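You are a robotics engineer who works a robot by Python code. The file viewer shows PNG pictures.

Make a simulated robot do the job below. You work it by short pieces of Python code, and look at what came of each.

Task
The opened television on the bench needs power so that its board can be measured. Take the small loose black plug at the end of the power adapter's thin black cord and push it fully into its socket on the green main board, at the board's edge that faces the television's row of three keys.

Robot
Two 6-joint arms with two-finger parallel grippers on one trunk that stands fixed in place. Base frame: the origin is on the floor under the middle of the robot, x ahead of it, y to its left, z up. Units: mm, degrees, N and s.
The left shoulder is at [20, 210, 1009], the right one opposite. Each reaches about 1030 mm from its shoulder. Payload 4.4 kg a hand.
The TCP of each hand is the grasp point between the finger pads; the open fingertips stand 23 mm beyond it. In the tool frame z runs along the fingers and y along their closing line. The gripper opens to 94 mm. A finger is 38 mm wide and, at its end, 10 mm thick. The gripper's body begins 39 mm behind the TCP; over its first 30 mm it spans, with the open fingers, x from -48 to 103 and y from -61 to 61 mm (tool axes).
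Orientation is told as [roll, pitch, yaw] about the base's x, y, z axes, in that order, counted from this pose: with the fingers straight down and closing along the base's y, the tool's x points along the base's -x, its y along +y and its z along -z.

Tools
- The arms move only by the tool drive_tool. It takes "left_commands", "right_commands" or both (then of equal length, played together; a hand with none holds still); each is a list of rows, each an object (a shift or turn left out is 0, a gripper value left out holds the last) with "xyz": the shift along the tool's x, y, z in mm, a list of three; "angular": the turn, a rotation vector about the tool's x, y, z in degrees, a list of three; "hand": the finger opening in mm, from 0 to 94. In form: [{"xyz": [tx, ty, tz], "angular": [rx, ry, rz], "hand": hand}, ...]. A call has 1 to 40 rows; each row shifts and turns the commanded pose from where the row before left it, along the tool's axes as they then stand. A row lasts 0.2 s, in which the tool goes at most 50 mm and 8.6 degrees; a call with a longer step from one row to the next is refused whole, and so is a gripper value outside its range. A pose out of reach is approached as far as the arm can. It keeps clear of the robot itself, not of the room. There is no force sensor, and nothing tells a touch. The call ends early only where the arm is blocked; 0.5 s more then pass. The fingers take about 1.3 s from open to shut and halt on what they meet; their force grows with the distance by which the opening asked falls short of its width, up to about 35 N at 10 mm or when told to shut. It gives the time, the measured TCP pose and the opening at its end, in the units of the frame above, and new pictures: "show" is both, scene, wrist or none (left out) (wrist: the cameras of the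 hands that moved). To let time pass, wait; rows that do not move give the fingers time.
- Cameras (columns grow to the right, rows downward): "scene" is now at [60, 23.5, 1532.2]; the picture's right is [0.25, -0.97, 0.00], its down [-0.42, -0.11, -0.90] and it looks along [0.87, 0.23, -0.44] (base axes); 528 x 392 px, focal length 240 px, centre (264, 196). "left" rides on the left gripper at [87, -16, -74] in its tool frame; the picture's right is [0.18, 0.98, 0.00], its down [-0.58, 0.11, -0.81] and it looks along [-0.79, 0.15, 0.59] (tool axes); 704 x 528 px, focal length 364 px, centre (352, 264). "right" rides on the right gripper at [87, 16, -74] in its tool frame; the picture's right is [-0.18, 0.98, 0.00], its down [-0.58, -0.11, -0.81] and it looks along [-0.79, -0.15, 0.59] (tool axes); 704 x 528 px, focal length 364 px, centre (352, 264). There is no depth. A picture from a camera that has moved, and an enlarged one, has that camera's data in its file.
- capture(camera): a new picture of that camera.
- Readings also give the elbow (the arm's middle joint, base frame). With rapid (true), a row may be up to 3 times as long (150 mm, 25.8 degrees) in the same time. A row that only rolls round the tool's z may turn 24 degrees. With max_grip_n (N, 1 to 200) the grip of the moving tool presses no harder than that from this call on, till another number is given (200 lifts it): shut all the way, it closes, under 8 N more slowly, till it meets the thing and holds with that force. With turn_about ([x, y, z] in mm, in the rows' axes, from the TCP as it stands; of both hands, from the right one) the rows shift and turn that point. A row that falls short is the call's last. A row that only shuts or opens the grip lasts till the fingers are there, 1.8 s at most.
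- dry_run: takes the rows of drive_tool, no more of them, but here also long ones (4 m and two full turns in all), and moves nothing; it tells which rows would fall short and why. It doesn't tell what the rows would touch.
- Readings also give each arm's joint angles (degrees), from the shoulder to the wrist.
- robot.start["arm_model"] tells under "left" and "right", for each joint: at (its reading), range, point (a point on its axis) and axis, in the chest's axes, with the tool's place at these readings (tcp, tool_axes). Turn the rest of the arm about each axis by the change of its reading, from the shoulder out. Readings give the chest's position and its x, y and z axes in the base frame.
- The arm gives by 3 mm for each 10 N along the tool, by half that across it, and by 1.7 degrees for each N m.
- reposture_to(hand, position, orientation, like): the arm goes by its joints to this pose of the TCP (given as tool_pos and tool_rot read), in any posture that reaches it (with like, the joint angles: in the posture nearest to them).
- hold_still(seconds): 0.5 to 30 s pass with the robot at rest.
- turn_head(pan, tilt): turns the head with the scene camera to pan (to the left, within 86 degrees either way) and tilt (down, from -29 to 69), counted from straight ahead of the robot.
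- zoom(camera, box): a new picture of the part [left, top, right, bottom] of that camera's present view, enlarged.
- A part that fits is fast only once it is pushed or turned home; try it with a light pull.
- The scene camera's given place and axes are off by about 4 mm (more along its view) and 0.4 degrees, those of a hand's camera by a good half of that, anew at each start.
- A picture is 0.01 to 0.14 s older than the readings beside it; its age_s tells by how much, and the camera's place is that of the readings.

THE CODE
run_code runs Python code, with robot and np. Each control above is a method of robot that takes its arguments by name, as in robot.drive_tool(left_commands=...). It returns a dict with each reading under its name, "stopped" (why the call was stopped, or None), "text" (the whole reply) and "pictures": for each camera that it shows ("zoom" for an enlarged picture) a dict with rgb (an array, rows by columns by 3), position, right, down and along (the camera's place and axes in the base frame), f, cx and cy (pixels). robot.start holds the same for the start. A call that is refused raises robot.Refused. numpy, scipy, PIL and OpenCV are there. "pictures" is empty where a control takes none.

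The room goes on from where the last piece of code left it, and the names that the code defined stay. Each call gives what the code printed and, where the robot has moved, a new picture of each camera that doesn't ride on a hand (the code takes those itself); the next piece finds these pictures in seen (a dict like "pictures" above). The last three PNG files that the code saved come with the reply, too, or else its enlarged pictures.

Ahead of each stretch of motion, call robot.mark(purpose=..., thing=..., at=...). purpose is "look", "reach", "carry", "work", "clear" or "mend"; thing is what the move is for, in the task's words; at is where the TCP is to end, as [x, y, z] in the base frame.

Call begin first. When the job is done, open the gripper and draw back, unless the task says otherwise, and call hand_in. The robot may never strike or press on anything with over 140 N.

Request:
begin()

```text
The code runs in /workdir/runs/start0.
time_s: 0.0
left_tool_pos: [543.5, 242.9, 1105.1]
left_tool_rot: [-0.1, 0.0, 0.0]
left_opening: 94.1
left_joint angles: [-13.7, 18.1, 0.0, 107.9, -22.4, 60.8, 25.9]
left_elbow: [198.6, 318.1, 1428.4]
right_tool_pos: [653.2, -246.9, 1156.4]
right_tool_rot: [0.0, -0.1, 0.0]
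right_opening: 94.1
right_joint angles: [-12.9, 29.3, 0.0, 81.3, -20.3, 75.0, 19.1]
right_elbow: [277.9, -287.5, 1392.0]
chest position: [0.6, -0.2, 1008.4]
chest axes: [[1.0, 0.0, 0.0], [0.0, 1.0, 0.0], [0.0, 0.0, 1.0]]
head pan, tilt: [14.6, 26.0]
at 0 s; pictures: scene
```

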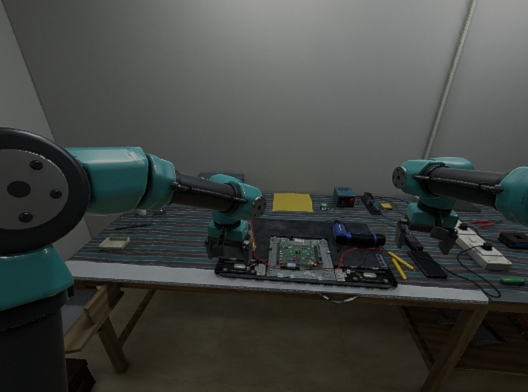

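```python
from PIL import Image
import json
print(robot.start.keys())
print(robot.start['arm_model'])
def save(p,name,scale=1):
    im=Image.fromarray(p['rgb'])
    if scale!=1: im=im.resize((int(im.width*scale),int(im.height*scale)),Image.LANCZOS)
    im.save(name)
z=robot.zoom(camera='scene',box=[200,190,420,320])
print(z['text'])
Z0=z['pictures']['zoom']; save(Z0,'z0.png')
L0=robot.capture(camera='left')['pictures']['left']; save(L0,'l0.png')
R0=robot.capture(camera='right')['pictures']['right']; save(R0,'r0.png')
for p in (Z0,L0,R0): print({k:v for k,v in p.items() if k!='rgb'}, p['rgb'].shape)
```

```text
dict_keys(['stopped', 'text', 'time_s', 'left_tool_pos', 'left_tool_rot', 'left_opening', 'left_joint angles', 'left_elbow', 'right_tool_pos', 'right_tool_rot', 'right_opening', 'right_joint angles', 'right_elbow', 'chest position', 'chest axes', 'head pan, tilt', 'pictures', 'arm_model'])
{'left': {'at': [-13.75, 18.12, 0.0, 107.94, -22.41, 60.85, 25.95], 'range': [[-129.0, 129.0], [-84.0, 118.0], [0.0, 0.0], [2.0, 147.0], [-164.0, 164.0], [-115.0, 115.0], [-172.0, 172.0]], 'point': [[20.0, 148.4, -167.7], [20.0, 209.6, 0.0], [62.4, 245.6, 128.8], [199.1, 316.5, 420.5], [315.7, 277.1, 395.9], [544.4, 244.3, 273.2], [544.4, 244.3, 203.2]], 'axis': [[0.0, 0.3429, 0.9394], [0.2376, 0.9125, -0.3331], [0.0, 0.0, 0.0], [0.2376, 0.9125, -0.3331], [-0.7852, 0.3823, 0.4871], [0.4376, 0.8992, -0.0002], [0.0, 0.0002, 1.0]], 'slides': [False, False, False, False, False, False, False], 'tcp': [544.4, 244.3, 96.2], 'tool_axes': [[-1.0, 0.0001, 0.0], [0.0001, 1.0, -0.0002], [0.0, -0.0002, -1.0]]}, 'right': {'at': [-12.86, 29.31, 0.0, 81.27, -20.28, 74.96, 19.11], 'range': [[-129.0, 129.0], [-84.0, 118.0], [0.0, 0.0], [2.0, 147.0], [-164.0, 164.0], [-115.0, 115.0], [-172.0, 172.0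]], 'point': [[20.0, -148.4, -167.7], [20.0, -209.6, 0.0], [87.0, -237.2, 120.1], [278.1, -287.2, 384.3], [400.3, -259.9, 390.8], [653.3, -247.0, 325.7], [653.4, -247.0, 255.7]], 'axis': [[0.0, 0.3429, -0.9394], [-0.2225, 0.9158, 0.3343], [0.0, 0.0, 0.0], [-0.2225, 0.9158, 0.3343], [0.9127, 0.3162, -0.2588], [-0.3275, 0.9449, -0.0005], [0.0009, -0.0002, -1.0]], 'slides': [False, False, False, False, False, False, False], 'tcp': [653.5, -247.0, 148.7], 'tool_axes': [[-1.0, -0.0001, -0.0009], [-0.0001, 1.0, -0.0002], [0.0009, -0.0002, -1.0]]}}
2.40 times; it has an f, cx and cy of its own
{'position': array([  60. ,   23.5, 1532.2]), 'right': array([ 0.2519, -0.9678,  0.    ]), 'down': array([-0.424 , -0.1104, -0.8989]), 'along': array([ 0.8699,  0.2264, -0.4381]), 'f': 575.1, 'cx': 153.6, 'cy': 54.4, 'age_s': 0.057} (392, 528, 3)
{'position': array([ 457.5,  228.8, 1179.3]), 'right': array([-1.848e-01,  9.827e-01, -7.000e-04]), 'down': array([0.5813, 0.1099, 0.8063]), 'along': array([ 0.7924,  0.1486, -0.5916]), 'f': 364.5, 'cx': 352.0, 'cy': 264.0, 'age_s': 0.036} (528, 704, 3)
{'position': array([ 566.7, -230.4, 1231.5]), 'right': array([ 1.843e-01,  9.828e-01, -9.000e-04]), 'down': array([ 0.5824, -0.1085,  0.8056]), 'along': array([ 0.7918, -0.149 , -0.5924]), 'f': 364.5, 'cx': 352.0, 'cy': 264.0, 'age_s': 0.046} (528, 704, 3)
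at 0 s; pictures: z0.png, l0.png, r0.png
```

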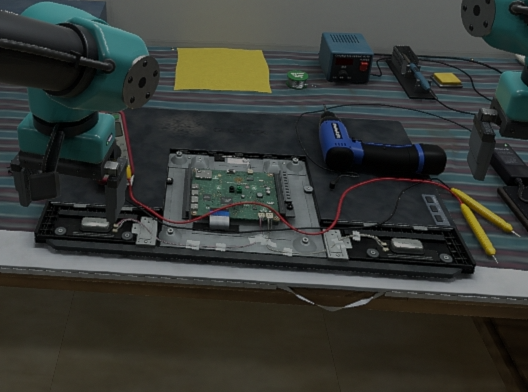

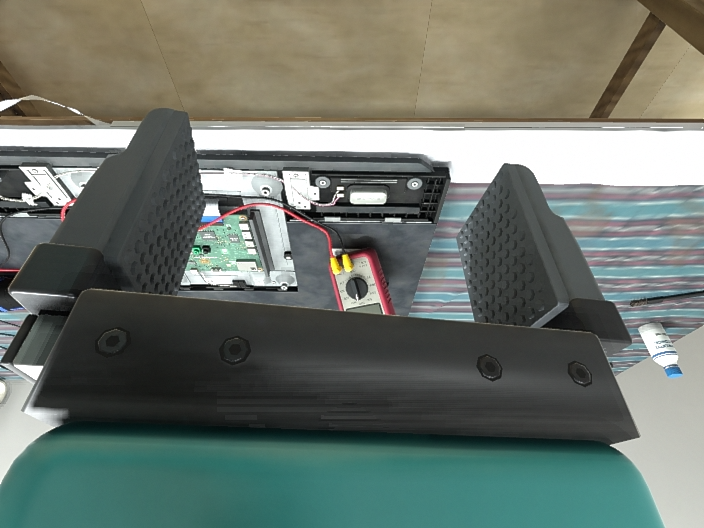

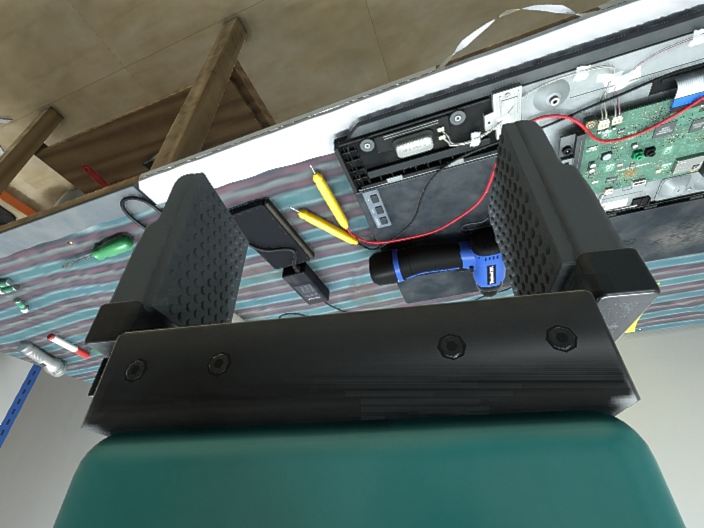

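```python
Z1=robot.zoom(camera='scene',box=[270,225,358,290])['pictures']['zoom']; save(Z1,'z1.png',2)
Z2=robot.zoom(camera='scene',box=[310,205,398,270])['pictures']['zoom']; save(Z2,'z2.png',2)
Z3=robot.zoom(camera='scene',box=[370,205,480,287])['pictures']['zoom']; save(Z3,'z3.png',2)
```

```text
at 0 s; pictures: z1.png, z2.png, z3.png
```

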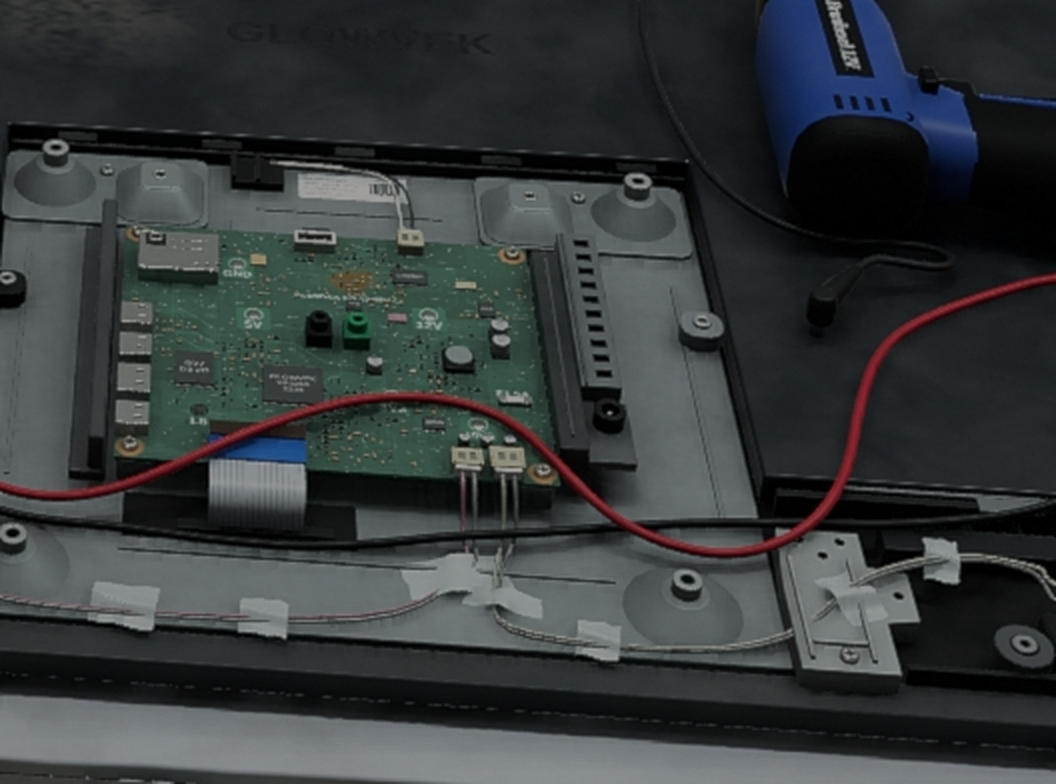

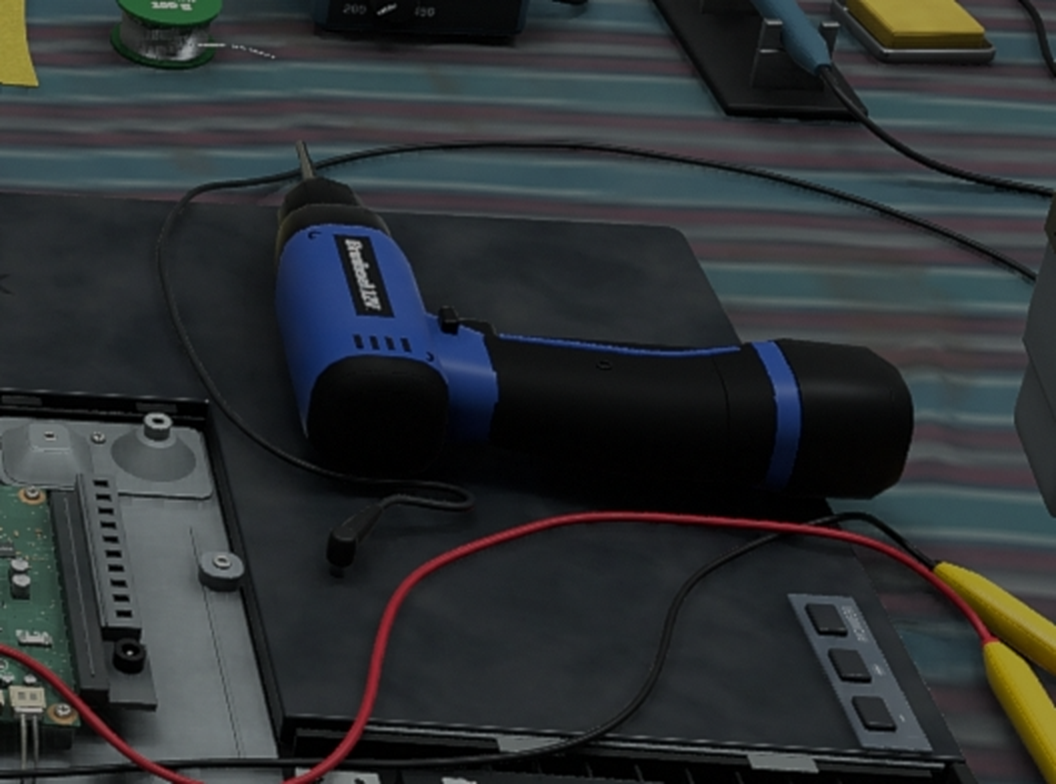

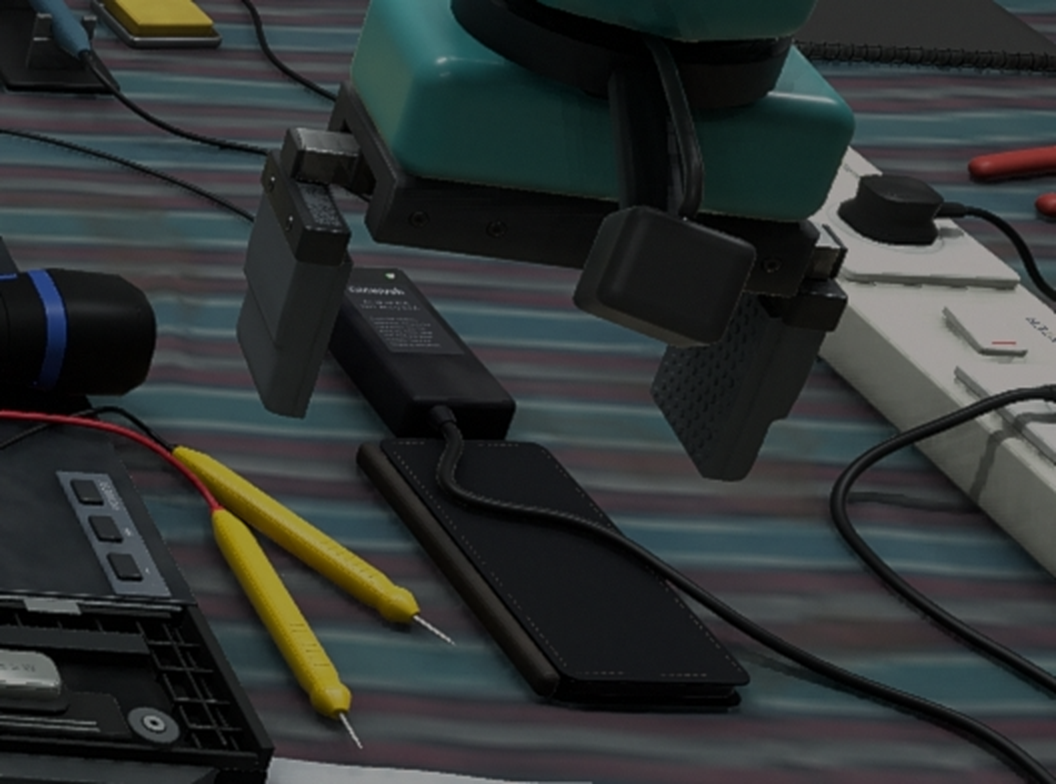

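```python
def enh(p,name,scale=2,gamma=0.6,crop=None):
    a=p['rgb'].astype(float)/255
    a=(a**gamma*255).astype(np.uint8)
    im=Image.fromarray(a)
    if crop: im=im.crop(crop)
    im=im.resize((int(im.width*scale),int(im.height*scale)),Image.LANCZOS); im.save(name)
Z4=robot.zoom(camera='scene',box=[328,238,356,259])['pictures']['zoom']; enh(Z4,'z4.png')
Z5=robot.zoom(camera='scene',box=[308,248,336,269])['pictures']['zoom']; enh(Z5,'z5.png')
Z6=robot.zoom(camera='right',box=[500,90,660,210])['pictures']['zoom']; enh(Z6,'z6.png',1.5,0.8)
for p in (Z4,Z5,Z6): print({k:v for k,v in p.items() if k!='rgb'}, p['rgb'].shape)
```

```text
{'position': array([  60. ,   23.5, 1532.2]), 'right': array([ 0.2519, -0.9678,  0.    ]), 'down': array([-0.424 , -0.1104, -0.8989]), 'along': array([ 0.8699,  0.2264, -0.4381]), 'f': 3834.0, 'cx': -984.0, 'cy': -644.0, 'age_s': 0.057} (392, 528, 3)
{'position': array([  60. ,   23.5, 1532.2]), 'right': array([ 0.2519, -0.9678,  0.    ]), 'down': array([-0.424 , -0.1104, -0.8989]), 'along': array([ 0.8699,  0.2264, -0.4381]), 'f': 3834.0, 'cx': -664.0, 'cy': -804.0, 'age_s': 0.057} (392, 528, 3)
{'position': array([ 566.7, -230.4, 1231.5]), 'right': array([ 1.843e-01,  9.828e-01, -9.000e-04]), 'down': array([ 0.5824, -0.1085,  0.8056]), 'along': array([ 0.7918, -0.149 , -0.5924]), 'f': 1603.9, 'cx': -651.2, 'cy': 765.6, 'age_s': 0.046} (528, 704, 3)
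at 0 s; pictures: z4.png, z5.png, z6.png
```

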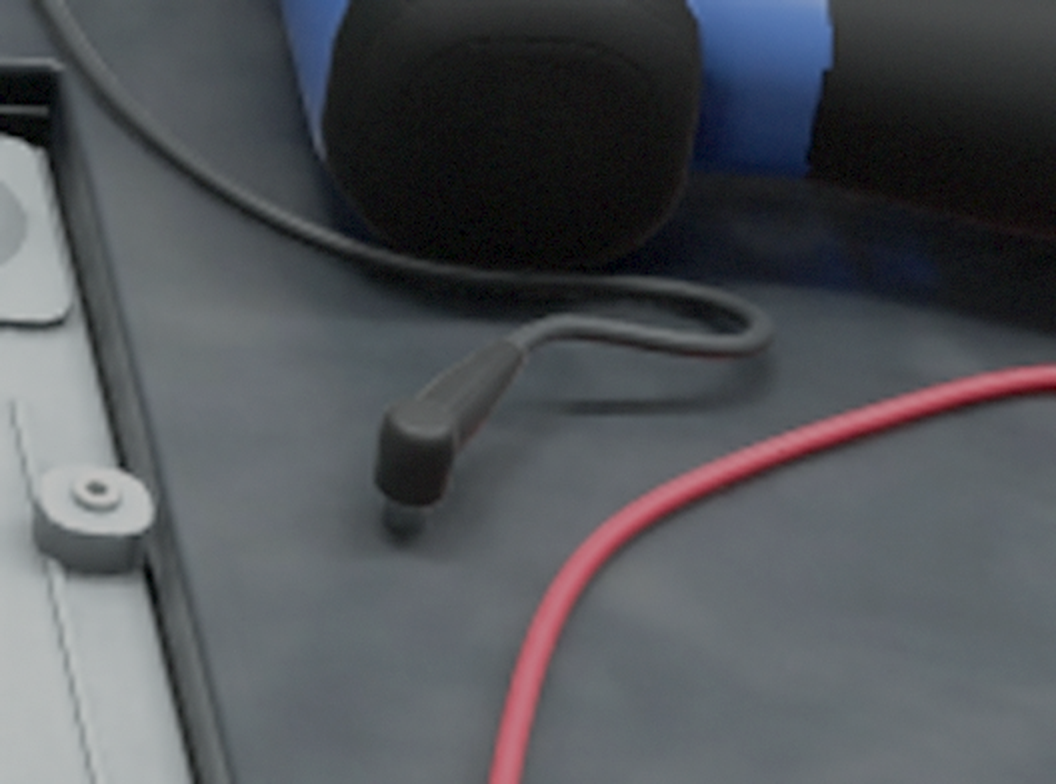

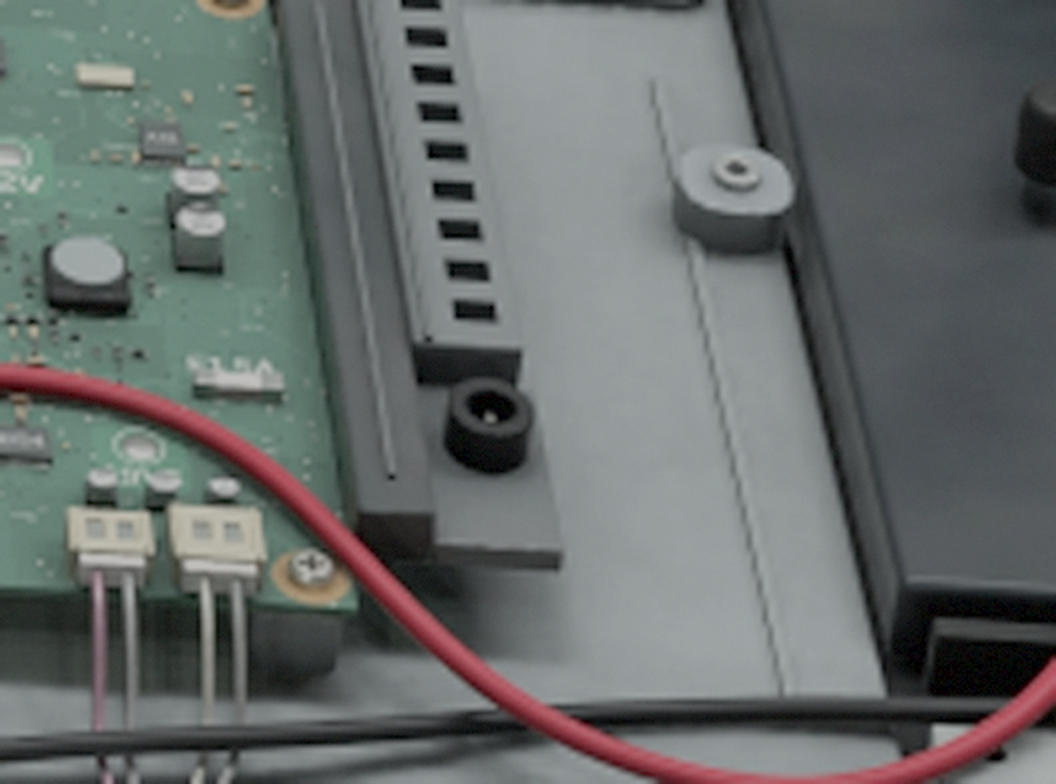

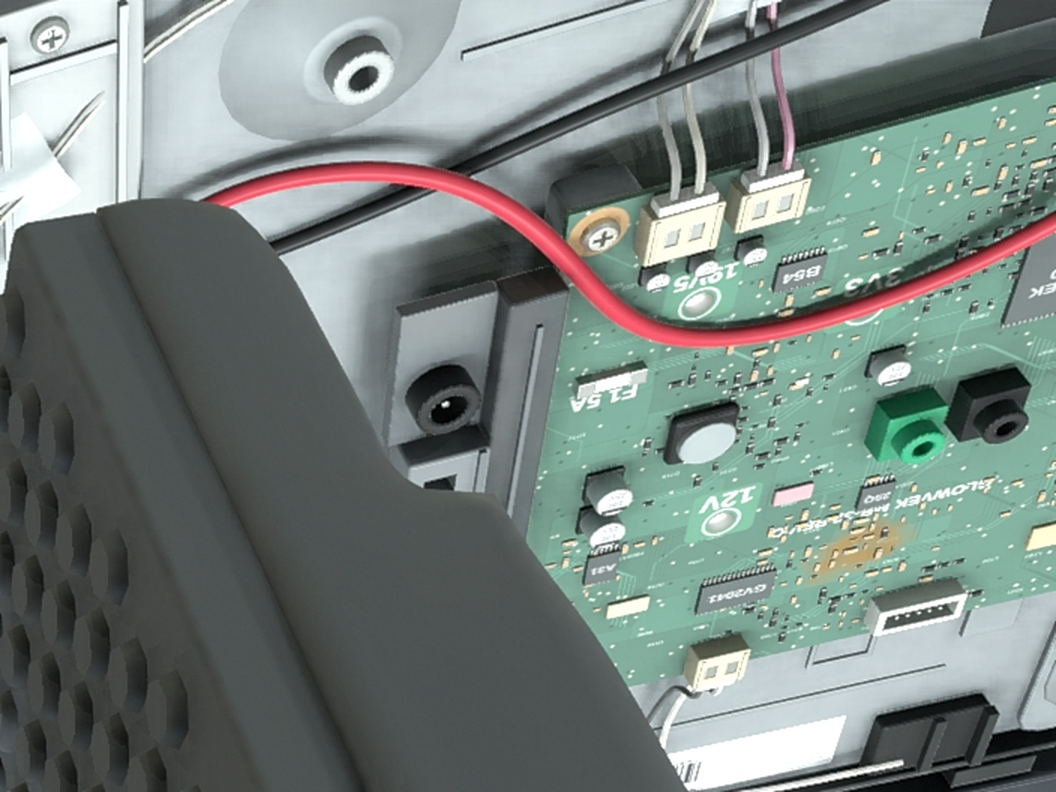

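```python
def ray(p,u,v,s=1):
    u/=s; v/=s
    d=p['along']+p['right']*(u-p['cx'])/p['f']+p['down']*(v-p['cy'])/p['f']
    return np.array(p['position'],float), d/np.linalg.norm(d)
def tri(*rays):
    A=np.zeros((3,3));b=np.zeros(3)
    for o,d in rays:
        M=np.eye(3)-np.outer(d,d);A+=M;b+=M@o
    x=np.linalg.solve(A,b)
    return x.round(1),[round(float(np.linalg.norm(np.cross(x-o,d))),2) for o,d in rays]
def onz(r,z):
    o,d=r; return (o+d*(z-o[2])/d[2]).round(1)
def proj(p,X,s=1):
    v=np.array(X,float)-p['position']
    zc=v@p['along']
    return np.array([p['cx']+p['f']*(v@p['right'])/zc,p['cy']+p['f']*(v@p['down'])/zc])*s
print('socket',tri(ray(Z5,490,403,2),ray(Z6,447,405,1.5)))
print('screw',tri(ray(Z5,312,566,2),ray(Z6,602,238,1.5)))
print('inductor',tri(ray(Z5,87,260,2),ray(Z6,707,442,1.5)))
print('plate corner',tri(ray(Z5,561,552,2),ray(Z6,399,316,1.5)))
print('pad',tri(ray(Z5,139,447,2),ray(Z6,700,303,1.5)))
Z7=robot.zoom(camera='right',box=[340,150,520,285])['pictures']['zoom']; enh(Z7,'z7.png',1.5,0.8)
Z8=robot.zoom(camera='left',box=[170,170,330,290])['pictures']['zoom']; enh(Z8,'z8.png',1.5,0.8)
for z in (820,830,840,850,860,870): print(z,onz(ray(Z4,402,538,2),z),onz(ray(Z4,415,420,2),z),onz(ray(Z4,515,345,2),z))
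```

```text
socket (array([907.9,  -9.8, 833.6]), [0.39, 0.39])
screw (array([878.5,  11.5, 826.7]), [0.29, 0.29])
inductor (array([929.7,  45.9, 829.6]), [0.19, 0.19])
plate corner (array([890.7, -20.6, 825.5]), [0.05, 0.05])
pad (array([898.4,  35.8, 824.9]), [0.32, 0.32])
820 [984.8 -84.6 820. ] [1012.5  -86.9  820. ] [1034.3 -101.5  820. ]
830 [971.8 -83.1 830. ] [999.2 -85.4 830. ] [1020.6  -99.8  830. ]
840 [958.8 -81.6 840. ] [985.8 -83.8 840. ] [1006.9  -98.   840. ]
850 [945.8 -80.1 850. ] [972.4 -82.3 850. ] [993.2 -96.2 850. ]
860 [932.8 -78.6 860. ] [959.  -80.7 860. ] [979.5 -94.5 860. ]
870 [919.8 -77.  870. ] [945.7 -79.2 870. ] [965.9 -92.7 870. ]
at 0 s; pictures: z7.png, z8.png
```

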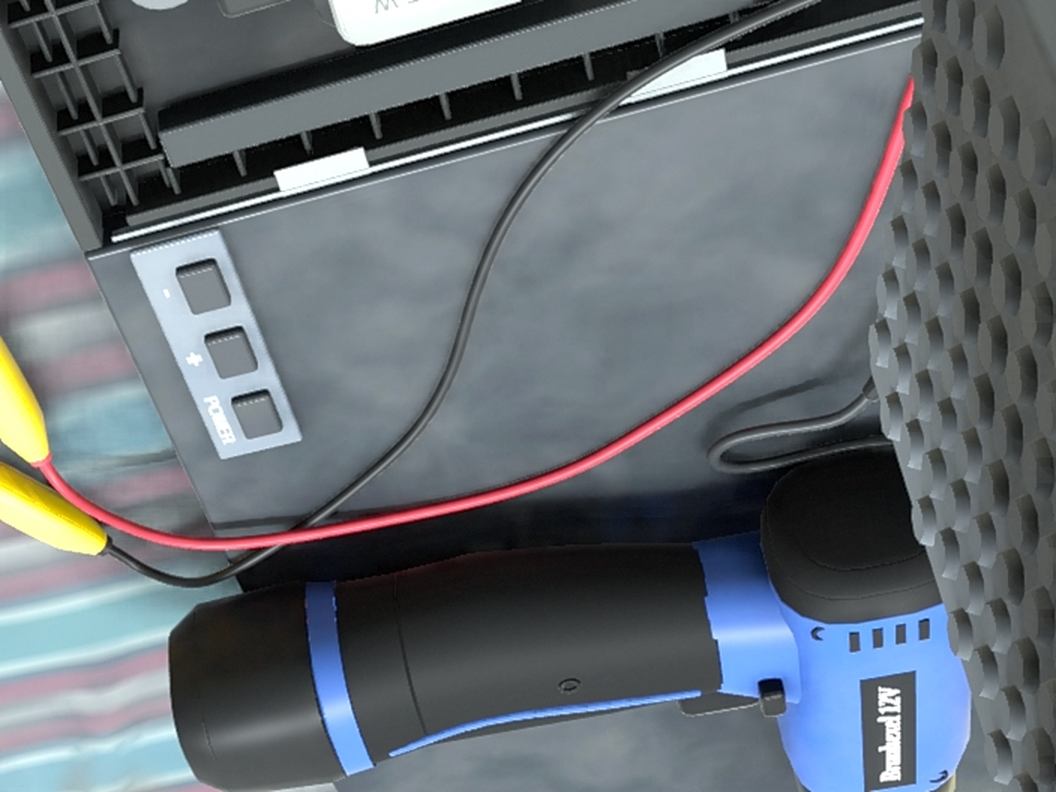

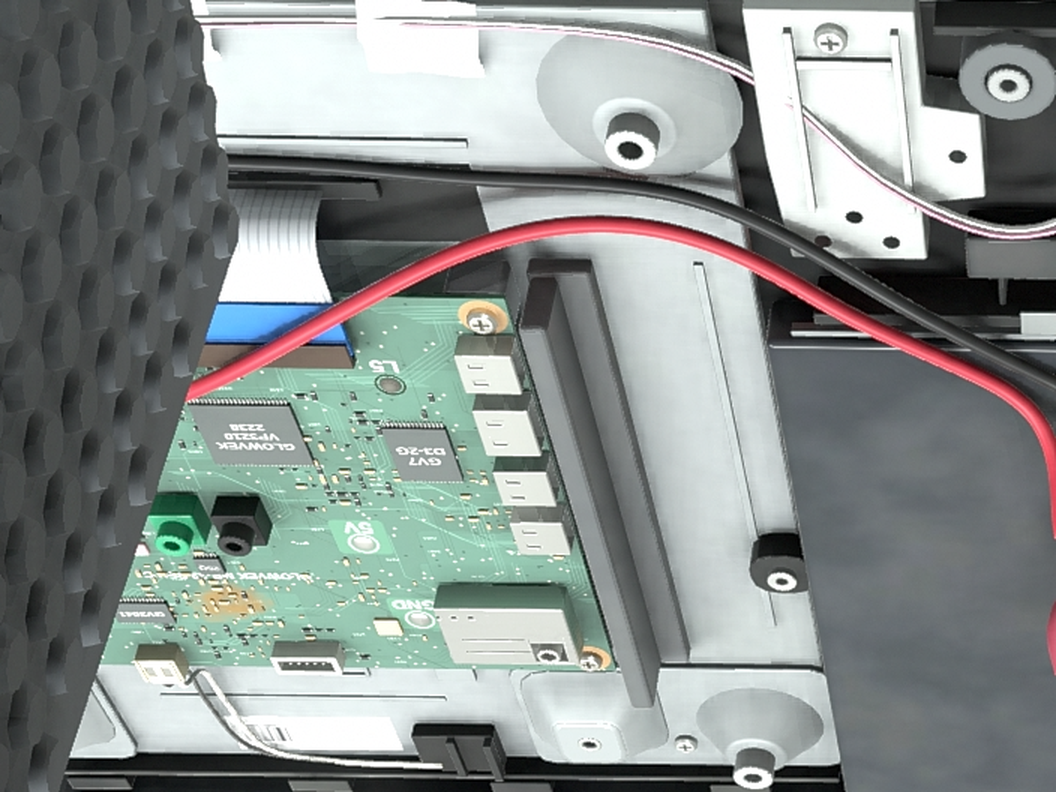

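```python
print('key1',tri(ray(Z2,875,712,2),ray(Z7,205,290,1.5)))
print('key3',tri(ray(Z2,826,617,2),ray(Z7,258,417,1.5)))
print('keypl',tri(ray(Z2,833,595,2),ray(Z7,302,439,1.5)), tri(ray(Z2,789,594,2),ray(Z7,302,439,1.5)))
print('keypl',tri(ray(Z2,865,746,2),ray(Z7,217,230,1.5)))
print('tail',tri(ray(Z4,517,347,2),ray(Z7,872,393,1.5)))
print('loop',tri(ray(Z4,765,330,2),ray(Z7,713,455,1.5)))
print('drill screw',tri(ray(Z2,604,365,2),ray(Z7,569,685,1.5)))
print('drill screw2',tri(ray(Z2,431,357,2),ray(Z7,818,633,1.5)))
print('drill vent',tri(ray(Z2,358,341,2),ray(Z7,923,630,1.5)))
print('jack',tri(ray(Z1,358,318,2),ray(Z6,926,443,1.5),ray(Z8,173,544,1.5)))
print('jack',tri(ray(Z1,320,316,2),ray(Z6,1008,425,1.5),ray(Z8,235,544,1.5)))
print('jack LR',tri(ray(Z6,1008,425,1.5),ray(Z8,235,544,1.5)))
S=robot.capture(camera='scene')['pictures']['scene']
for X in ([975,-83,835],): print(proj(R0,X),proj(L0,X))
```

```text
key1 (array([ 956.9, -268.6,  821.1]), [0.63, 0.63])
key3 (array([1008.2, -260.5,  820.5]), [0.53, 0.53])
keypl (array([ 971.7, -248.5,  860.7]), [3.02, 3.02]) (array([1019.9, -249.4,  819.8]), [0.73, 0.73])
keypl (array([ 938.5, -262.8,  819.8]), [0.26, 0.26])
tail (array([1010.4,  -98.6,  837.6]), [0.39, 0.39])
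loop (array([1041. , -136. ,  825.6]), [0.92, 0.92])
drill screw (array([1084.3, -181.6,  868.5]), [1.02, 1.02])
drill screw2 (array([1065.3, -114.7,  873.3]), [0.93, 0.93])
drill vent (array([1067.4,  -86.9,  874.6]), [0.91, 0.91])
jack (array([925.6,  80.4, 841.9]), [3.12, 1.48, 2.43])
jack (array([923.8,  94.2, 841.5]), [3.19, 1.64, 2.64])
jack LR (array([923.4,  92.3, 842. ]), [1.32, 1.32])
[501.86830543 197.64191298] [ 93.89256728 256.89967418]
at 0 s; pictures: none, as the robot has not moved
```

```python
from scipy.spatial.transform import Rotation as Rot
from scipy.optimize import least_squares
AM=robot.start['arm_model']; CH=np.array(robot.start['chest position'])
def fk(q,side='right',full=False):
    m=AM[side]; R=np.eye(3); t=np.zeros(3); pts=[]
    for i in range(7):
        ax=np.array(m['axis'][i]); p=np.array(m['point'][i])
        pts.append(R@p+t+CH)
        if np.linalg.norm(ax)<.5: continue
        Ri=Rot.from_rotvec(ax/np.linalg.norm(ax)*np.radians(q[i]-m['at'][i])).as_matrix()
        t=R@(p-Ri@p)+t; R=R@Ri
    P=R@np.array(m['tcp'])+t+CH; Rt=R@np.array(m['tool_axes']).T
    return (P,Rt,pts) if full else (P,Rt)
q0=np.array(robot.start['right_joint angles'])
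for e in (2,5,10,15,20,25,30,40):
    q=q0.copy(); q[3]=e; P,Rt,pts=fk(q,full=True); print(e,np.linalg.norm(pts[5]-pts[1]).round(1))
RB=np.diag([-1.,1,-1])
def rpy2R(r): return Rot.from_euler('xyz',r,degrees=True).as_matrix()@RB
def R2rpy(R): return Rot.from_matrix(R@RB.T).as_euler('xyz',degrees=True)
Z9=robot.zoom(camera='right',box=[60,150,300,330])['pictures']['zoom']; enh(Z9,'z9.png',1.5,0.6)
Z10=robot.zoom(camera='scene',box=[385,185,485,260])['pictures']['zoom']; enh(Z10,'z10.png',2,0.6)
Z11=robot.zoom(camera='scene',box=[185,195,285,270])['pictures']['zoom']; enh(Z11,'z11.png',2,0.6)
```

```text
2 842.7
5 844.9
10 847.3
15 848.1
20 847.3
25 844.9
30 841.0
40 828.4
at 0 s; pictures: z9.png, z10.png, z11.png
```

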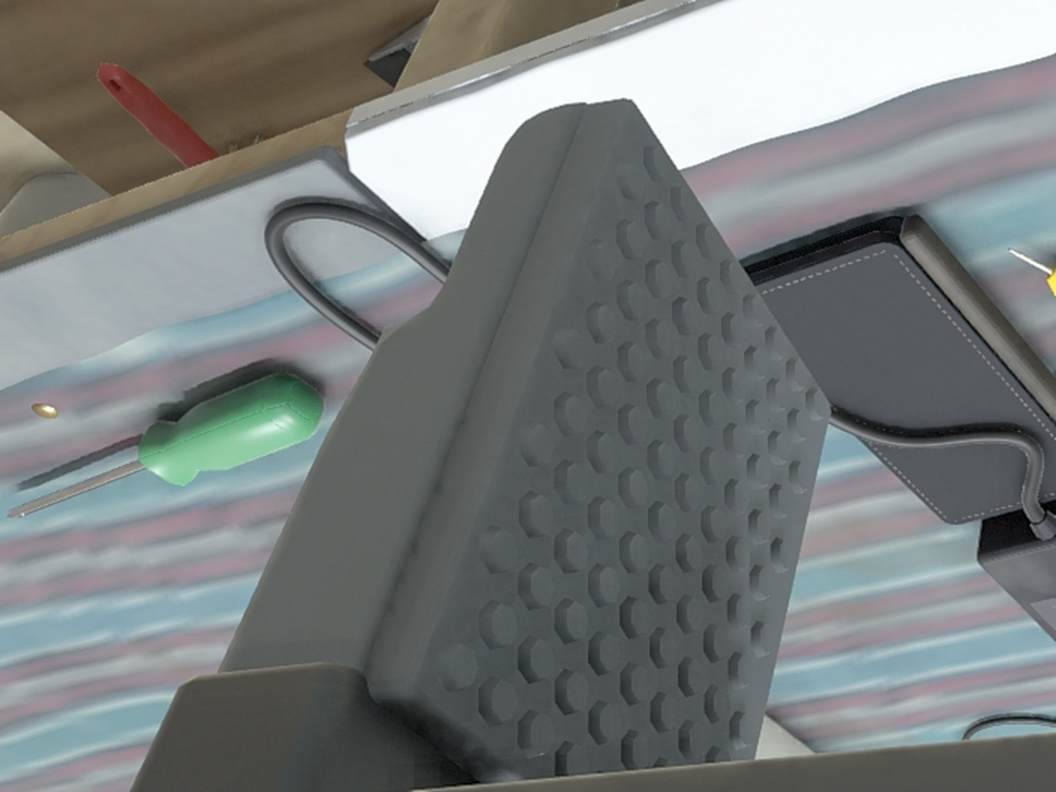

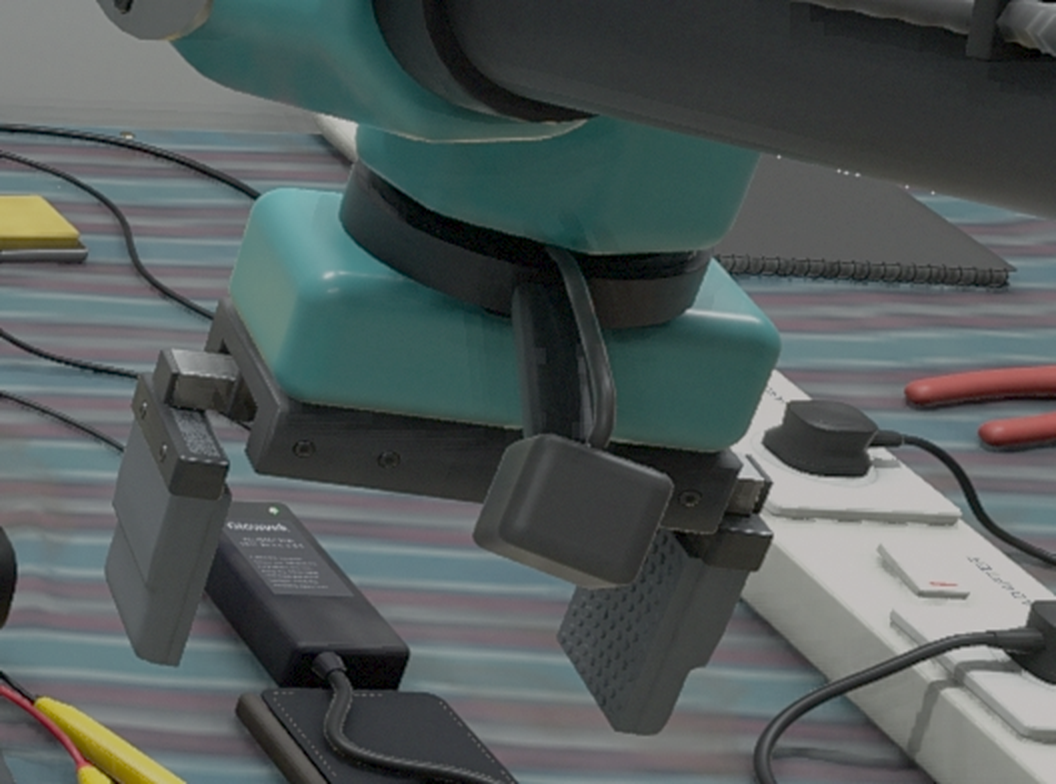

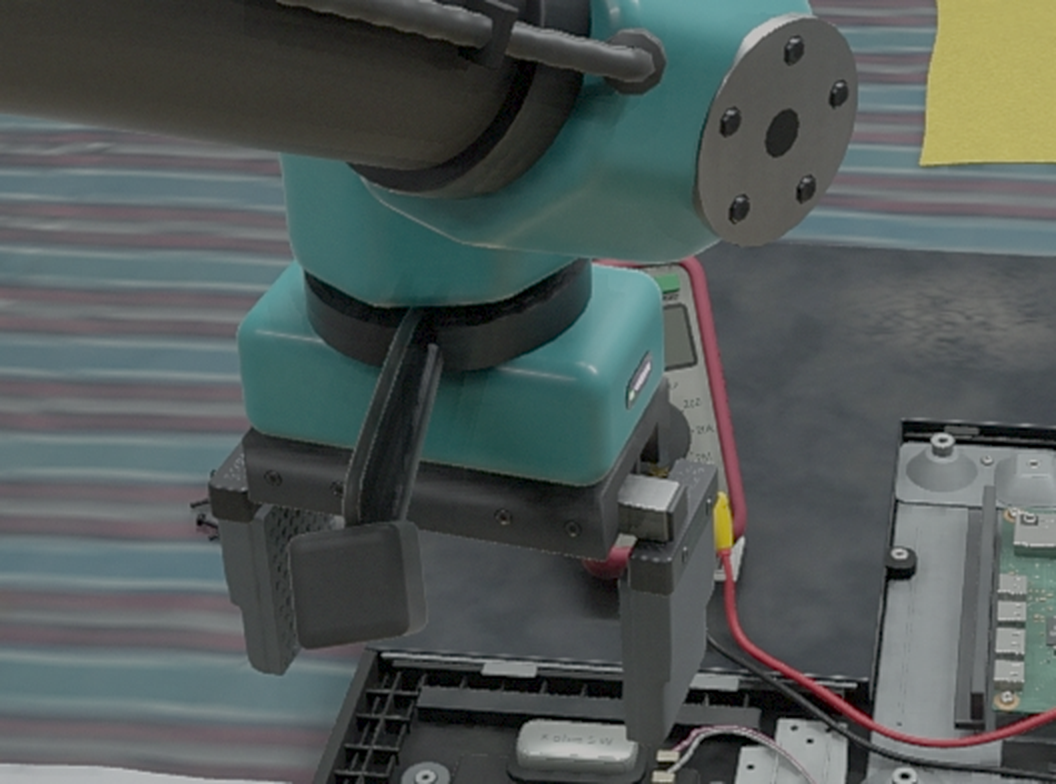

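```python
P0=np.array(robot.start['right_tool_pos']); Rr0=rpy2R(robot.start['right_tool_rot'])
def toolplane(r,P,R,axis,val):
    o=R.T@(r[0]-P); d=R.T@r[1]
    return (o+d*(val-o[axis])/d[axis]).round(1)
for uv in [(630,100),(830,410),(752,760),(410,700),(520,350)]: print(uv,toolplane(ray(Z9,*uv,1.5),P0,Rr0,1,-47))
for uv in [(558,637),(615,728),(578,588),(690,545)]: print('scene',uv,toolplane(ray(Z10,*uv,2),P0,Rr0,1,-47))
# rail screws and corners
for a,b in [((304,448),(562,338)),((389,459),(452,346)),((689,497),(135,370))]:
    X,e=tri(ray(Z10,*a,2),ray(R0,*b)); print('rail screw',(Rr0.T@(X-P0)).round(1),e)
X,e=tri(ray(Z10,262,472,2),ray(R0,592,291)); print('rail corner',(Rr0.T@(X-P0)).round(1),e)
X,e=tri(ray(Z10,715,535,2),ray(R0,120,333)); print('rail corner',(Rr0.T@(X-P0)).round(1),e)
X,e=tri(ray(Z10,283,402,2),ray(R0,638,400)); print('rail corner top',(Rr0.T@(X-P0)).round(1),e)
for uv in [(220,300),(208,348),(230,285),(255,198),(283,400),(300,275)]: print('side',uv,toolplane(ray(Z10,*uv,2),P0,Rr0,1,52))
```

```text
(630, 100) [ 17.2 -47.   21.2]
(830, 410) [-19.9 -47.   21.1]
(752, 760) [-19.7 -47.  -15.5]
(410, 700) [ 17.  -47.  -30.4]
(520, 350) [ 18.6 -47.   -5.3]
scene (558, 637) [-20.3 -47.   22.2]
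scene (615, 728) [ 15.9 -47.   22.1]
scene (578, 588) [-20.1 -47.    6.7]
scene (690, 545) [ 15.6 -47.  -31.3]
rail screw [ 24.4  40.6 -49. ] [0.11, 0.11]
rail screw [ 24.2  22.6 -48.9] [0.07, 0.07]
rail screw [ 26.6 -37.1 -50.2] [0.18, 0.18]
rail corner [ 25.2  47.8 -41.3] [0.32, 0.32]
rail corner [ 25.2 -45.5 -40.7] [0.13, 0.13]
rail corner top [ 24.   47.7 -59.8] [0.56, 0.56]
side (220, 300) [-17.1  52.  -64. ]
side (208, 348) [-15.7  52.  -51. ]
side (230, 285) [-13.8  52.  -70.1]
side (255, 198) [-14.5  52.  -93.8]
side (283, 400) [ 34.8  52.  -67. ]
side (300, 275) [ 23.3  52.  -93.4]
at 0 s; pictures: none, as the robot has not moved
```

```python
def Rg(psi,a,roll=0):
    p,a_=np.radians([psi,a])
    z=np.array([np.cos(p)*np.cos(a_),np.sin(p)*np.cos(a_),-np.sin(a_)])
    x=np.array([np.cos(p)*np.sin(a_),np.sin(p)*np.sin(a_),np.cos(a_)])
    R=np.c_[x,np.cross(z,x),z]
    return R@Rot.from_euler('z',roll,degrees=True).as_matrix()
idx=[0,1,3,4,5,6]
def ik(P,R,qi,side='right'):
    def f(v):
        q=np.zeros(7);q[idx]=v;p,r=fk(q,side)
        return np.r_[p-P,200*Rot.from_matrix(r@R.T).as_rotvec()]
    s=least_squares(f,np.array(qi,float)[idx]);q=np.zeros(7);q[idx]=s.x
    return q.round(1),round(float(np.linalg.norm(s.fun)),2)
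corner=np.array([-19,0,23.])
for a in (35,40,45):
  for psi in (5,-5,-10,-15,-20,-25):
    R=Rg(psi,a); P=np.array([986,-84,828.])-R@corner
    W=P-177*R[:,2]
    P2=np.array([908,-10,834.5])-R@corner
    print(a,psi,np.linalg.norm(W-[20.6,-209.8,1008.4]).round(0),ik(P,R,[-10,70,0,40,-20,40,-160]),ik(P2,R,[-10,70,0,50,-20,40,-160]))
print('rail',tri(ray(Z5,358,515,2),ray(Z6,566,291,1.5)),tri(ray(Z5,432,515,2),ray(Z6,500,307,1.5)))
print('rail line',tri(ray(Z5,392,477,2),ray(Z6,540,326,1.5)))
print('block',tri(ray(Z5,520,348,2),ray(Z6,408,466,1.5)),tri(ray(Z5,415,343,2),ray(Z6,488,448,1.5)))
```

```text
35 5 822.0 (array([  -4.3,   76.6,    0. ,   53. , -112.4,   11.9,  -84. ]), 0.0) (array([  -8.3,   68.9,    0. ,   72.7, -137.4,   21.4,  -55. ]), 0.0)
35 -5 826.0 (array([  -6.6,   78. ,    0. ,   51.6, -105.8,   21.7,  -83.3]), 0.0) (array([ -11.1,   70.1,    0. ,   72.6, -124.4,   30.3,  -59.1]), 0.0)
35 -10 830.0 (array([  -7.8,   79.2,    0. ,   49.7, -102. ,   26.5,  -83.7]), 0.0) (array([ -12.5,   71. ,    0. ,   71.6, -118.7,   34.5,  -60.4]), 0.0)
35 -15 836.0 (array([ -8.9,  80.8,   0. ,  46.8, -97.8,  31.2, -84.5]), 0.0) (array([ -13.8,   72.1,    0. ,   70. , -113.3,   38.6,  -61.5]), 0.0)
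35 -20 842.0 (array([-10.1,  83. ,   0. ,  42.6, -93.3,  36. , -86. ]), 0.0) (array([ -15. ,   73.4,    0. ,   67.9, -108.1,   42.6,  -62.6]), 0.0)
35 -25 850.0 (array([-11.2,  86.3,   0. ,  35.7, -87.9,  41.1, -89.1]), 0.0) (array([ -16.1,   74.9,    0. ,   65.1, -103.2,   46.6,  -63.6]), 0.0)
40 5 834.0 (array([  -7.9,   78.3,    0. ,   47.6,  -73.4,   15.8, -120.7]), 0.0) (array([  -9.8,   69. ,    0. ,   71.8, -120.2,   19.3,  -70.5]), 0.0)
40 -5 837.0 (array([  -8.8,   79.7,    0. ,   45.9,  -81.6,   23.6, -106.1]), 0.0) (array([ -12.3,   70.3,    0. ,   70.8, -110.9,   28. ,  -71. ]), 0.0)
40 -10 841.0 (array([  -9.6,   81.1,    0. ,   43.3,  -81.2,   28.1, -103.2]), 0.0) (array([ -13.5,   71.2,    0. ,   69.5, -106.5,   32.3,  -71.1]), 0.0)
40 -15 846.0 (array([ -10.5,   83.1,    0. ,   39.4,  -79.4,   32.9, -102.1]), 0.0) (array([ -14.6,   72.3,    0. ,   67.7, -102.2,   36.4,  -71.2]), 0.0)
40 -20 852.0 (array([ -11.4,   86.3,    0. ,   32.7,  -75.8,   38.2, -103.3]), 0.0) (array([-15.7,  73.6,   0. ,  65.4, -98. ,  40.6, -71.3]), 0.0)
40 -25 859.0 (array([ -12.4,   91.3,    0. ,   22. ,  -71.1,   44. , -106.7]), 2.72) (array([-16.7,  75.1,   0. ,  62.5, -93.8,  44.7, -71.6]), 0.0)
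45 5 846.0 (array([ -10.3,   83.3,    0. ,   31.7,  -42. ,   27.3, -151.6]), 0.0) (array([-12. ,  69.6,   0. ,  69.6, -97.6,  19.2, -90.9]), 0.0)
45 -5 849.0 (array([ -10.9,   84.6,    0. ,   31.6,  -55.2,   31.4, -132.2]), 0.0) (array([-13.8,  70.9,   0. ,  67.7, -94.3,  27.4, -85.9]), 0.0)
45 -10 853.0 (array([ -11.5,   87.4,    0. ,   26. ,  -56.1,   36.1, -128.9]), 0.0) (array([-14.7,  71.8,   0. ,  66.2, -91.9,  31.5, -84.2]), 0.0)
45 -15 857.0 (array([ -12. ,   89.8,    0. ,   21.4,  -57.6,   40.2, -124.9]), 2.55) (array([-15.6,  72.9,   0. ,  64.2, -89.2,  35.7, -82.8]), 0.0)
45 -20 862.0 (array([ -12.3,   90.1,    0. ,   21.6,  -61.3,   42.5, -118.2]), 6.55) (array([-16.5,  74.2,   0. ,  61.7, -86.3,  39.8, -81.8]), 0.0)
45 -25 869.0 (array([ -12.6,   90.4,    0. ,   21.7,  -64.3,   45. , -112.2]), 11.32) (array([-17.3,  75.8,   0. ,  58.7, -83.3,  44. , -81. ]), 0.0)
rail (array([886.5,   6.4, 830. ]), [0.53, 0.53]) (array([890. ,  -3.5, 828.4]), [0.11, 0.11])
rail line (array([891.7,   2.4, 832.8]), [0.39, 0.39])
block (array([922.4, -13.2, 832.5]), [0.13, 0.13]) (array([9.199e+02, 9.000e-01, 8.329e+02]), [0.48, 0.48])
at 0 s; pictures: none, as the robot has not moved
```

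```python
P,Rt,pts=fk(robot.start['left_joint angles'],'left',True)
ax=np.array(AM['left']['axis'][5])
r=ray(Z11,782,132,2)
X,e=tri(r,(pts[5],ax)); print('cap',X,e,(X-pts[5])@ax, 'radius',117/2/Z11['f']*((X-Z11['position'])@Z11['along']))
def cap(q):
    P,R,pts=fk(q,full=True)
    q2=np.array(q,float); 
    # J6 axis
    m=AM['right'];Rr=np.eye(3)
    for i in range(5):
        a=np.array(m['axis'][i])
        if np.linalg.norm(a)>.5: Rr=Rr@Rot.from_rotvec(a/np.linalg.norm(a)*np.radians(q[i]-m['at'][i])).as_matrix()
    a6=Rr@np.array(m['axis'][5])
    return (pts[5]+115*a6).round(0),pts[3].round(0)
for a in (35,40,45):
  for psi in (0,-10,-15,-20,-25,-30):
    R=Rg(psi,a); P=np.array([986,-84,828.])-R@corner
    P2=np.array([908,-10,834.5])-R@corner
    qa=ik(P,R,[-10,70,0,40,-80,30,-100]); qb=ik(P,R,[-10,70,0,40,100,-30,80]); qc=ik(P2,R,[-10,70,0,60,80,-30,100])
    print(a,psi,'A',qa[1],cap(qa[0])[0],'B',qb,cap(qb[0])[0],'sock',qc[0])
```

```text
cap [ 498.2  148.1 1282. ] [0.18, 0.18] -107.3467078814496 radius 24.241290251497006
35 0 A 0.0 [768. -98. 865.] B (array([ -3.5,  80.8,   0. ,  27.5, 136.3, -20.9,  27.1]), 0.0) [ 863. -187. 1002.] sock [-12.5  71.2   0.   50.8  98.4 -21.9  71.6]
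35 -10 A 0.0 [769. -58. 864.] B (array([ -6. ,  83.8,   0. ,  20.7, 124.4, -30. ,  43.7]), 0.0) [ 866. -147. 1023.] sock [-14.4  73.2   0.   47.6  96.9 -31.6  79.1]
35 -15 A 0.0 [772. -38. 864.] B (array([ -7. ,  86.4,   0. ,  15.1, 122.4, -35.4,  47.3]), 0.0) [ 865. -132. 1028.] sock [-15.2  74.5   0.   45.2  97.5 -36.4  81.3]
35 -20 A 0.0 [777. -16. 864.] B (array([ -7.6,  92.4,   0. ,   2.2, 124.6, -42.4,  45.2]), 1.06) [ 857. -124. 1026.] sock [-15.8  76.    0.   42.3  98.6 -41.3  82.7]
35 -25 A 0.0 [787.   6. 864.] B (array([ -8.5,  92.7,   0. ,   1.9, 120.5, -45.3,  51.3]), 7.53) [ 855. -109. 1030.] sock [-16.4  77.7   0.   38.8  99.9 -46.2  83.7]
35 -30 A 2.18 [801.  35. 865.] B (array([ -9.2,  92.9,   0. ,   1.6, 117.2, -48.1,  56.6]), 14.65) [ 853.  -98. 1035.] sock [-17.   79.8   0.   34.4 101.4 -51.1  84.1]
40 0 A 0.0 [776. -42. 889.] B (array([ -3.2,  83.8,   0. ,  20.3, 146.8, -28.7,  16.2]), 0.0) [ 866. -195.  996.] sock [-11.1  71.8   0.   48.1 115.  -23.7  54.7]
40 -10 A 0.0 [781. -21. 886.] B (array([ -5.2,  89.2,   0. ,   7.9, 138.4, -38.4,  28.6]), 0.0) [ 864. -165. 1013.] sock [-13.2  73.7   0.   44.5 109.7 -32.7  66.4]
40 -15 A 0.0 [786.  -5. 885.] B (array([ -6.1,  91.3,   0. ,   3.4, 134.8, -42.2,  33.9]), 3.84) [ 861. -152. 1019.] sock [-14.1  74.9   0.   42.2 108.8 -37.3  70.2]
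40 -20 A 0.0 [795.  13. 885.] B (array([ -7. ,  91.6,   0. ,   2.9, 130.2, -44.6,  40.7]), 8.9) [ 859. -137. 1026.] sock [-14.8  76.4   0.   39.2 108.6 -42.   73.1]
40 -25 A 2.72 [805.  34. 886.] B (array([ -7.8,  91.8,   0. ,   2.4, 126.3, -47. ,  46.9]), 14.66) [ 857. -125. 1033.] sock [-15.4  78.2   0.   35.7 108.9 -46.8  75.2]
40 -30 A 9.04 [803.  38. 883.] B (array([ -8.5,  92. ,   0. ,   2.1, 123. , -49.5,  52.4]), 21.02) [ 856. -114. 1037.] sock [-16.   80.3   0.   31.3 109.6 -51.8  76.6]
45 0 A 0.0 [806.   4. 931.] B (array([ -3. ,  89.8,   0. ,   6.4, 154.7, -39.9,   7.5]), 4.22) [ 864. -199.  991.] sock [-10.2  72.8   0.   45.  127.9 -27.5  41.8]
45 -10 A 0.0 [810.  21. 919.] B (array([ -4.8,  90.3,   0. ,   4.7, 143.8, -42.9,  23.3]), 9.36) [ 863. -174. 1012.] sock [-12.2  74.6   0.   41.1 120.9 -35.4  55.2]
45 -15 A 2.55 [812.  29. 915.] B (array([ -5.6,  90.5,   0. ,   4. , 139.2, -44.8,  30.4]), 13.07) [ 862. -163. 1021.] sock [-13.1  75.9   0.   38.6 119.1 -39.7  60. ]
45 -20 A 6.55 [810.  33. 909.] B (array([ -6.4,  90.8,   0. ,   3.5, 135. , -46.8,  37.1]), 17.48) [ 861. -150. 1027.] sock [-13.8  77.3   0.   35.6 118.1 -44.1  63.8]
45 -25 A 11.32 [808.  37. 904.] B (array([ -7.1,  91. ,   0. ,   3. , 131.4, -48.9,  43.2]), 22.52) [ 859. -139. 1033.] sock [-14.4  79.1   0.   31.9 117.6 -48.8  66.8]
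45 -30 A 16.77 [806.  40. 900.] B (array([ -7.8,  91.2,   0. ,   2.7, 128.3, -51. ,  48.8]), 28.12) [ 858. -128. 1038.] sock [-15.   81.3   0.   27.3 117.6 -53.6  69. ]
at 0 s; pictures: none, as the robot has not moved
```

```python
def rows_from(P,R,poses,hands=None):
    rows=[]
    for i,(p,r) in enumerate(poses):
        row={'xyz':[float(v) for v in R.T@(p-P)],'angular':[float(v) for v in Rot.from_matrix(R.T@r).as_rotvec(degrees=True)]}
        if hands is not None and hands[i] is not None: row['hand']=float(hands[i])
        rows.append(row);P,R=p,r
    return rows
def ease(n,k=0.25):
    t=(np.arange(n)+.5)/n; w=np.minimum(1,np.minimum(t,1-t)/k); w=np.sin(w*np.pi/2); return np.cumsum(w)/w.sum()
def orth(R): return Rot.from_matrix(R).as_matrix()
PSI,A=-20,38
RG=Rg(PSI,A); fwd=np.array([np.cos(np.radians(PSI)),np.sin(np.radians(PSI)),0]); lat=np.array([-fwd[1],fwd[0],0]); up=np.array([0,0,1.])
C1=np.array([986,-84,828.])-55*fwd+60*up
P1=C1-RG@corner
q1,e=ik(P1,RG,[-10,70,0,50,-90,30,-90]); print(P1,q1,e,cap(q1))
n=28; ss=ease(n,.2)
Pa,Ra=fk(q0); dP=P0-Pa
poses=[]
for s in ss:
    q=q0+(q1-q0)*s; p,r=fk(q); poses.append((p+dP*(1-s),orth(r)))
poses[-1]=(P1,RG)
hands=[94-(94-32)*min(1,s*1.2) for s in ss]
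hands=[None]*8+[32]*(n-8)
rows=rows_from(P0,Rr0,poses,hands)
for s,(p,r),row in list(zip(ss,poses,rows))[::3]: print(p.round(0),R2rpy(r).round(0),np.linalg.norm(row['xyz']).round(1),np.linalg.norm(row['angular']).round(1),cap(q0+(q1-q0)*s)[0],(p+r@[103,16,-60]).round(0))
print(max(np.linalg.norm(r['angular']) for r in rows))
d=robot.dry_run(right_commands=rows); print(d['text'])
```

```text
[928.27780274 -62.99083834 917.13241825] [-13.1  69.9   0.   63.4 -96.2  38.6 -77.6] 0.0 (array([724., -15., 937.]), array([ 462., -155., 1158.]))
[ 655. -247. 1155.] [-0. -0.  1.] 2.5 0.9 [ 617. -137. 1332.] [ 552. -232. 1215.]
[ 685. -247. 1140.] [-6. -2. 11.] 14.7 5.1 [ 633. -125. 1304.] [ 578. -246. 1193.]
[ 730. -243. 1115.] [-14.  -2.  28.] 17.3 6.4 [ 656. -107. 1259.] [ 623. -265. 1166.]
[ 774. -232. 1091.] [-23.   2.  45.] 17.1 6.6 [ 675.  -89. 1210.] [ 676. -277. 1144.]
[ 815. -214. 1065.] [-29.  10.  62.] 17.2 6.8 [ 691.  -73. 1161.] [ 734. -277. 1127.]
[ 852. -190. 1037.] [-31.  21.  79.] 17.7 7.0 [ 704.  -58. 1110.] [ 793. -261. 1113.]
[ 883. -158. 1006.] [-30.  32.  98.] 18.4 7.1 [ 714.  -44. 1058.] [ 848. -227. 1098.]
[ 908. -120.  970.] [-22.  43. 120.] 19.5 7.3 [ 720.  -31. 1006.] [ 896. -175. 1077.]
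[924. -81. 933.] [ -8.  50. 147.] 17.2 6.1 [723. -19. 958.] [ 928. -113. 1049.]
[928. -63. 917.] [  0.  52. 160.] 2.4 1.0 [724. -15. 937.] [ 938.  -84. 1035.]
7.284780333629526
every row is in reach
at 0 s; pictures: scene
```

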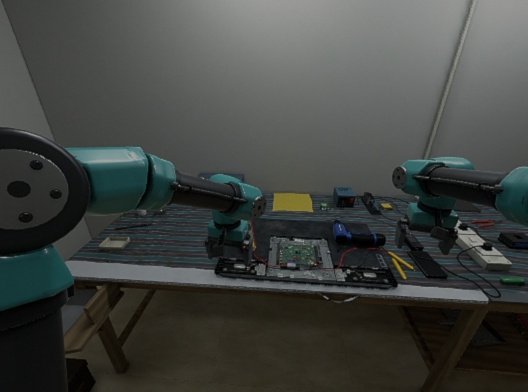

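```python
robot.mark(purpose='reach',thing='small loose black plug',at=[float(v) for v in P1])
r=robot.drive_tool(right_commands=rows,show='wrist'); print(r['text'])
Pc,Rc=P1.copy(),RG.copy()
H1=r['pictures']['right']; save(H1,'h1.png',1.5); S1=r
print(proj(H1,[986,-84,840]),proj(H1,[908,-10,833.6]))
```

```text
time_s: 6.1
left_tool_pos: [543.6, 242.9, 1105.1]
left_tool_rot: [-0.1, 0.0, 0.0]
left_opening: 94.1
left_joint angles: [-13.7, 18.1, 0.0, 107.9, -22.4, 60.8, 26.0]
left_elbow: [198.6, 318.1, 1428.4]
right_tool_pos: [928.3, -64.9, 917.9]
right_tool_rot: [0.0, 51.8, 160.2]
right_opening: 31.7
right_joint angles: [-13.0, 69.9, 0.0, 63.1, -95.9, 38.5, -78.0]
right_elbow: [464.8, -157.1, 1158.9]
right joints allow a turn about the tool's z of: [250.0, -90.0]
chest position: [0.6, -0.2, 1008.4]
chest axes: [[1.0, 0.0, 0.0], [0.0, 1.0, 0.0], [0.0, 0.0, 1.0]]
head pan, tilt: [14.6, 26.0]
[359.93518889 130.9036891 ] [306.0858704  322.15755459]
at 6 s; pictures: scene, h1.png
```

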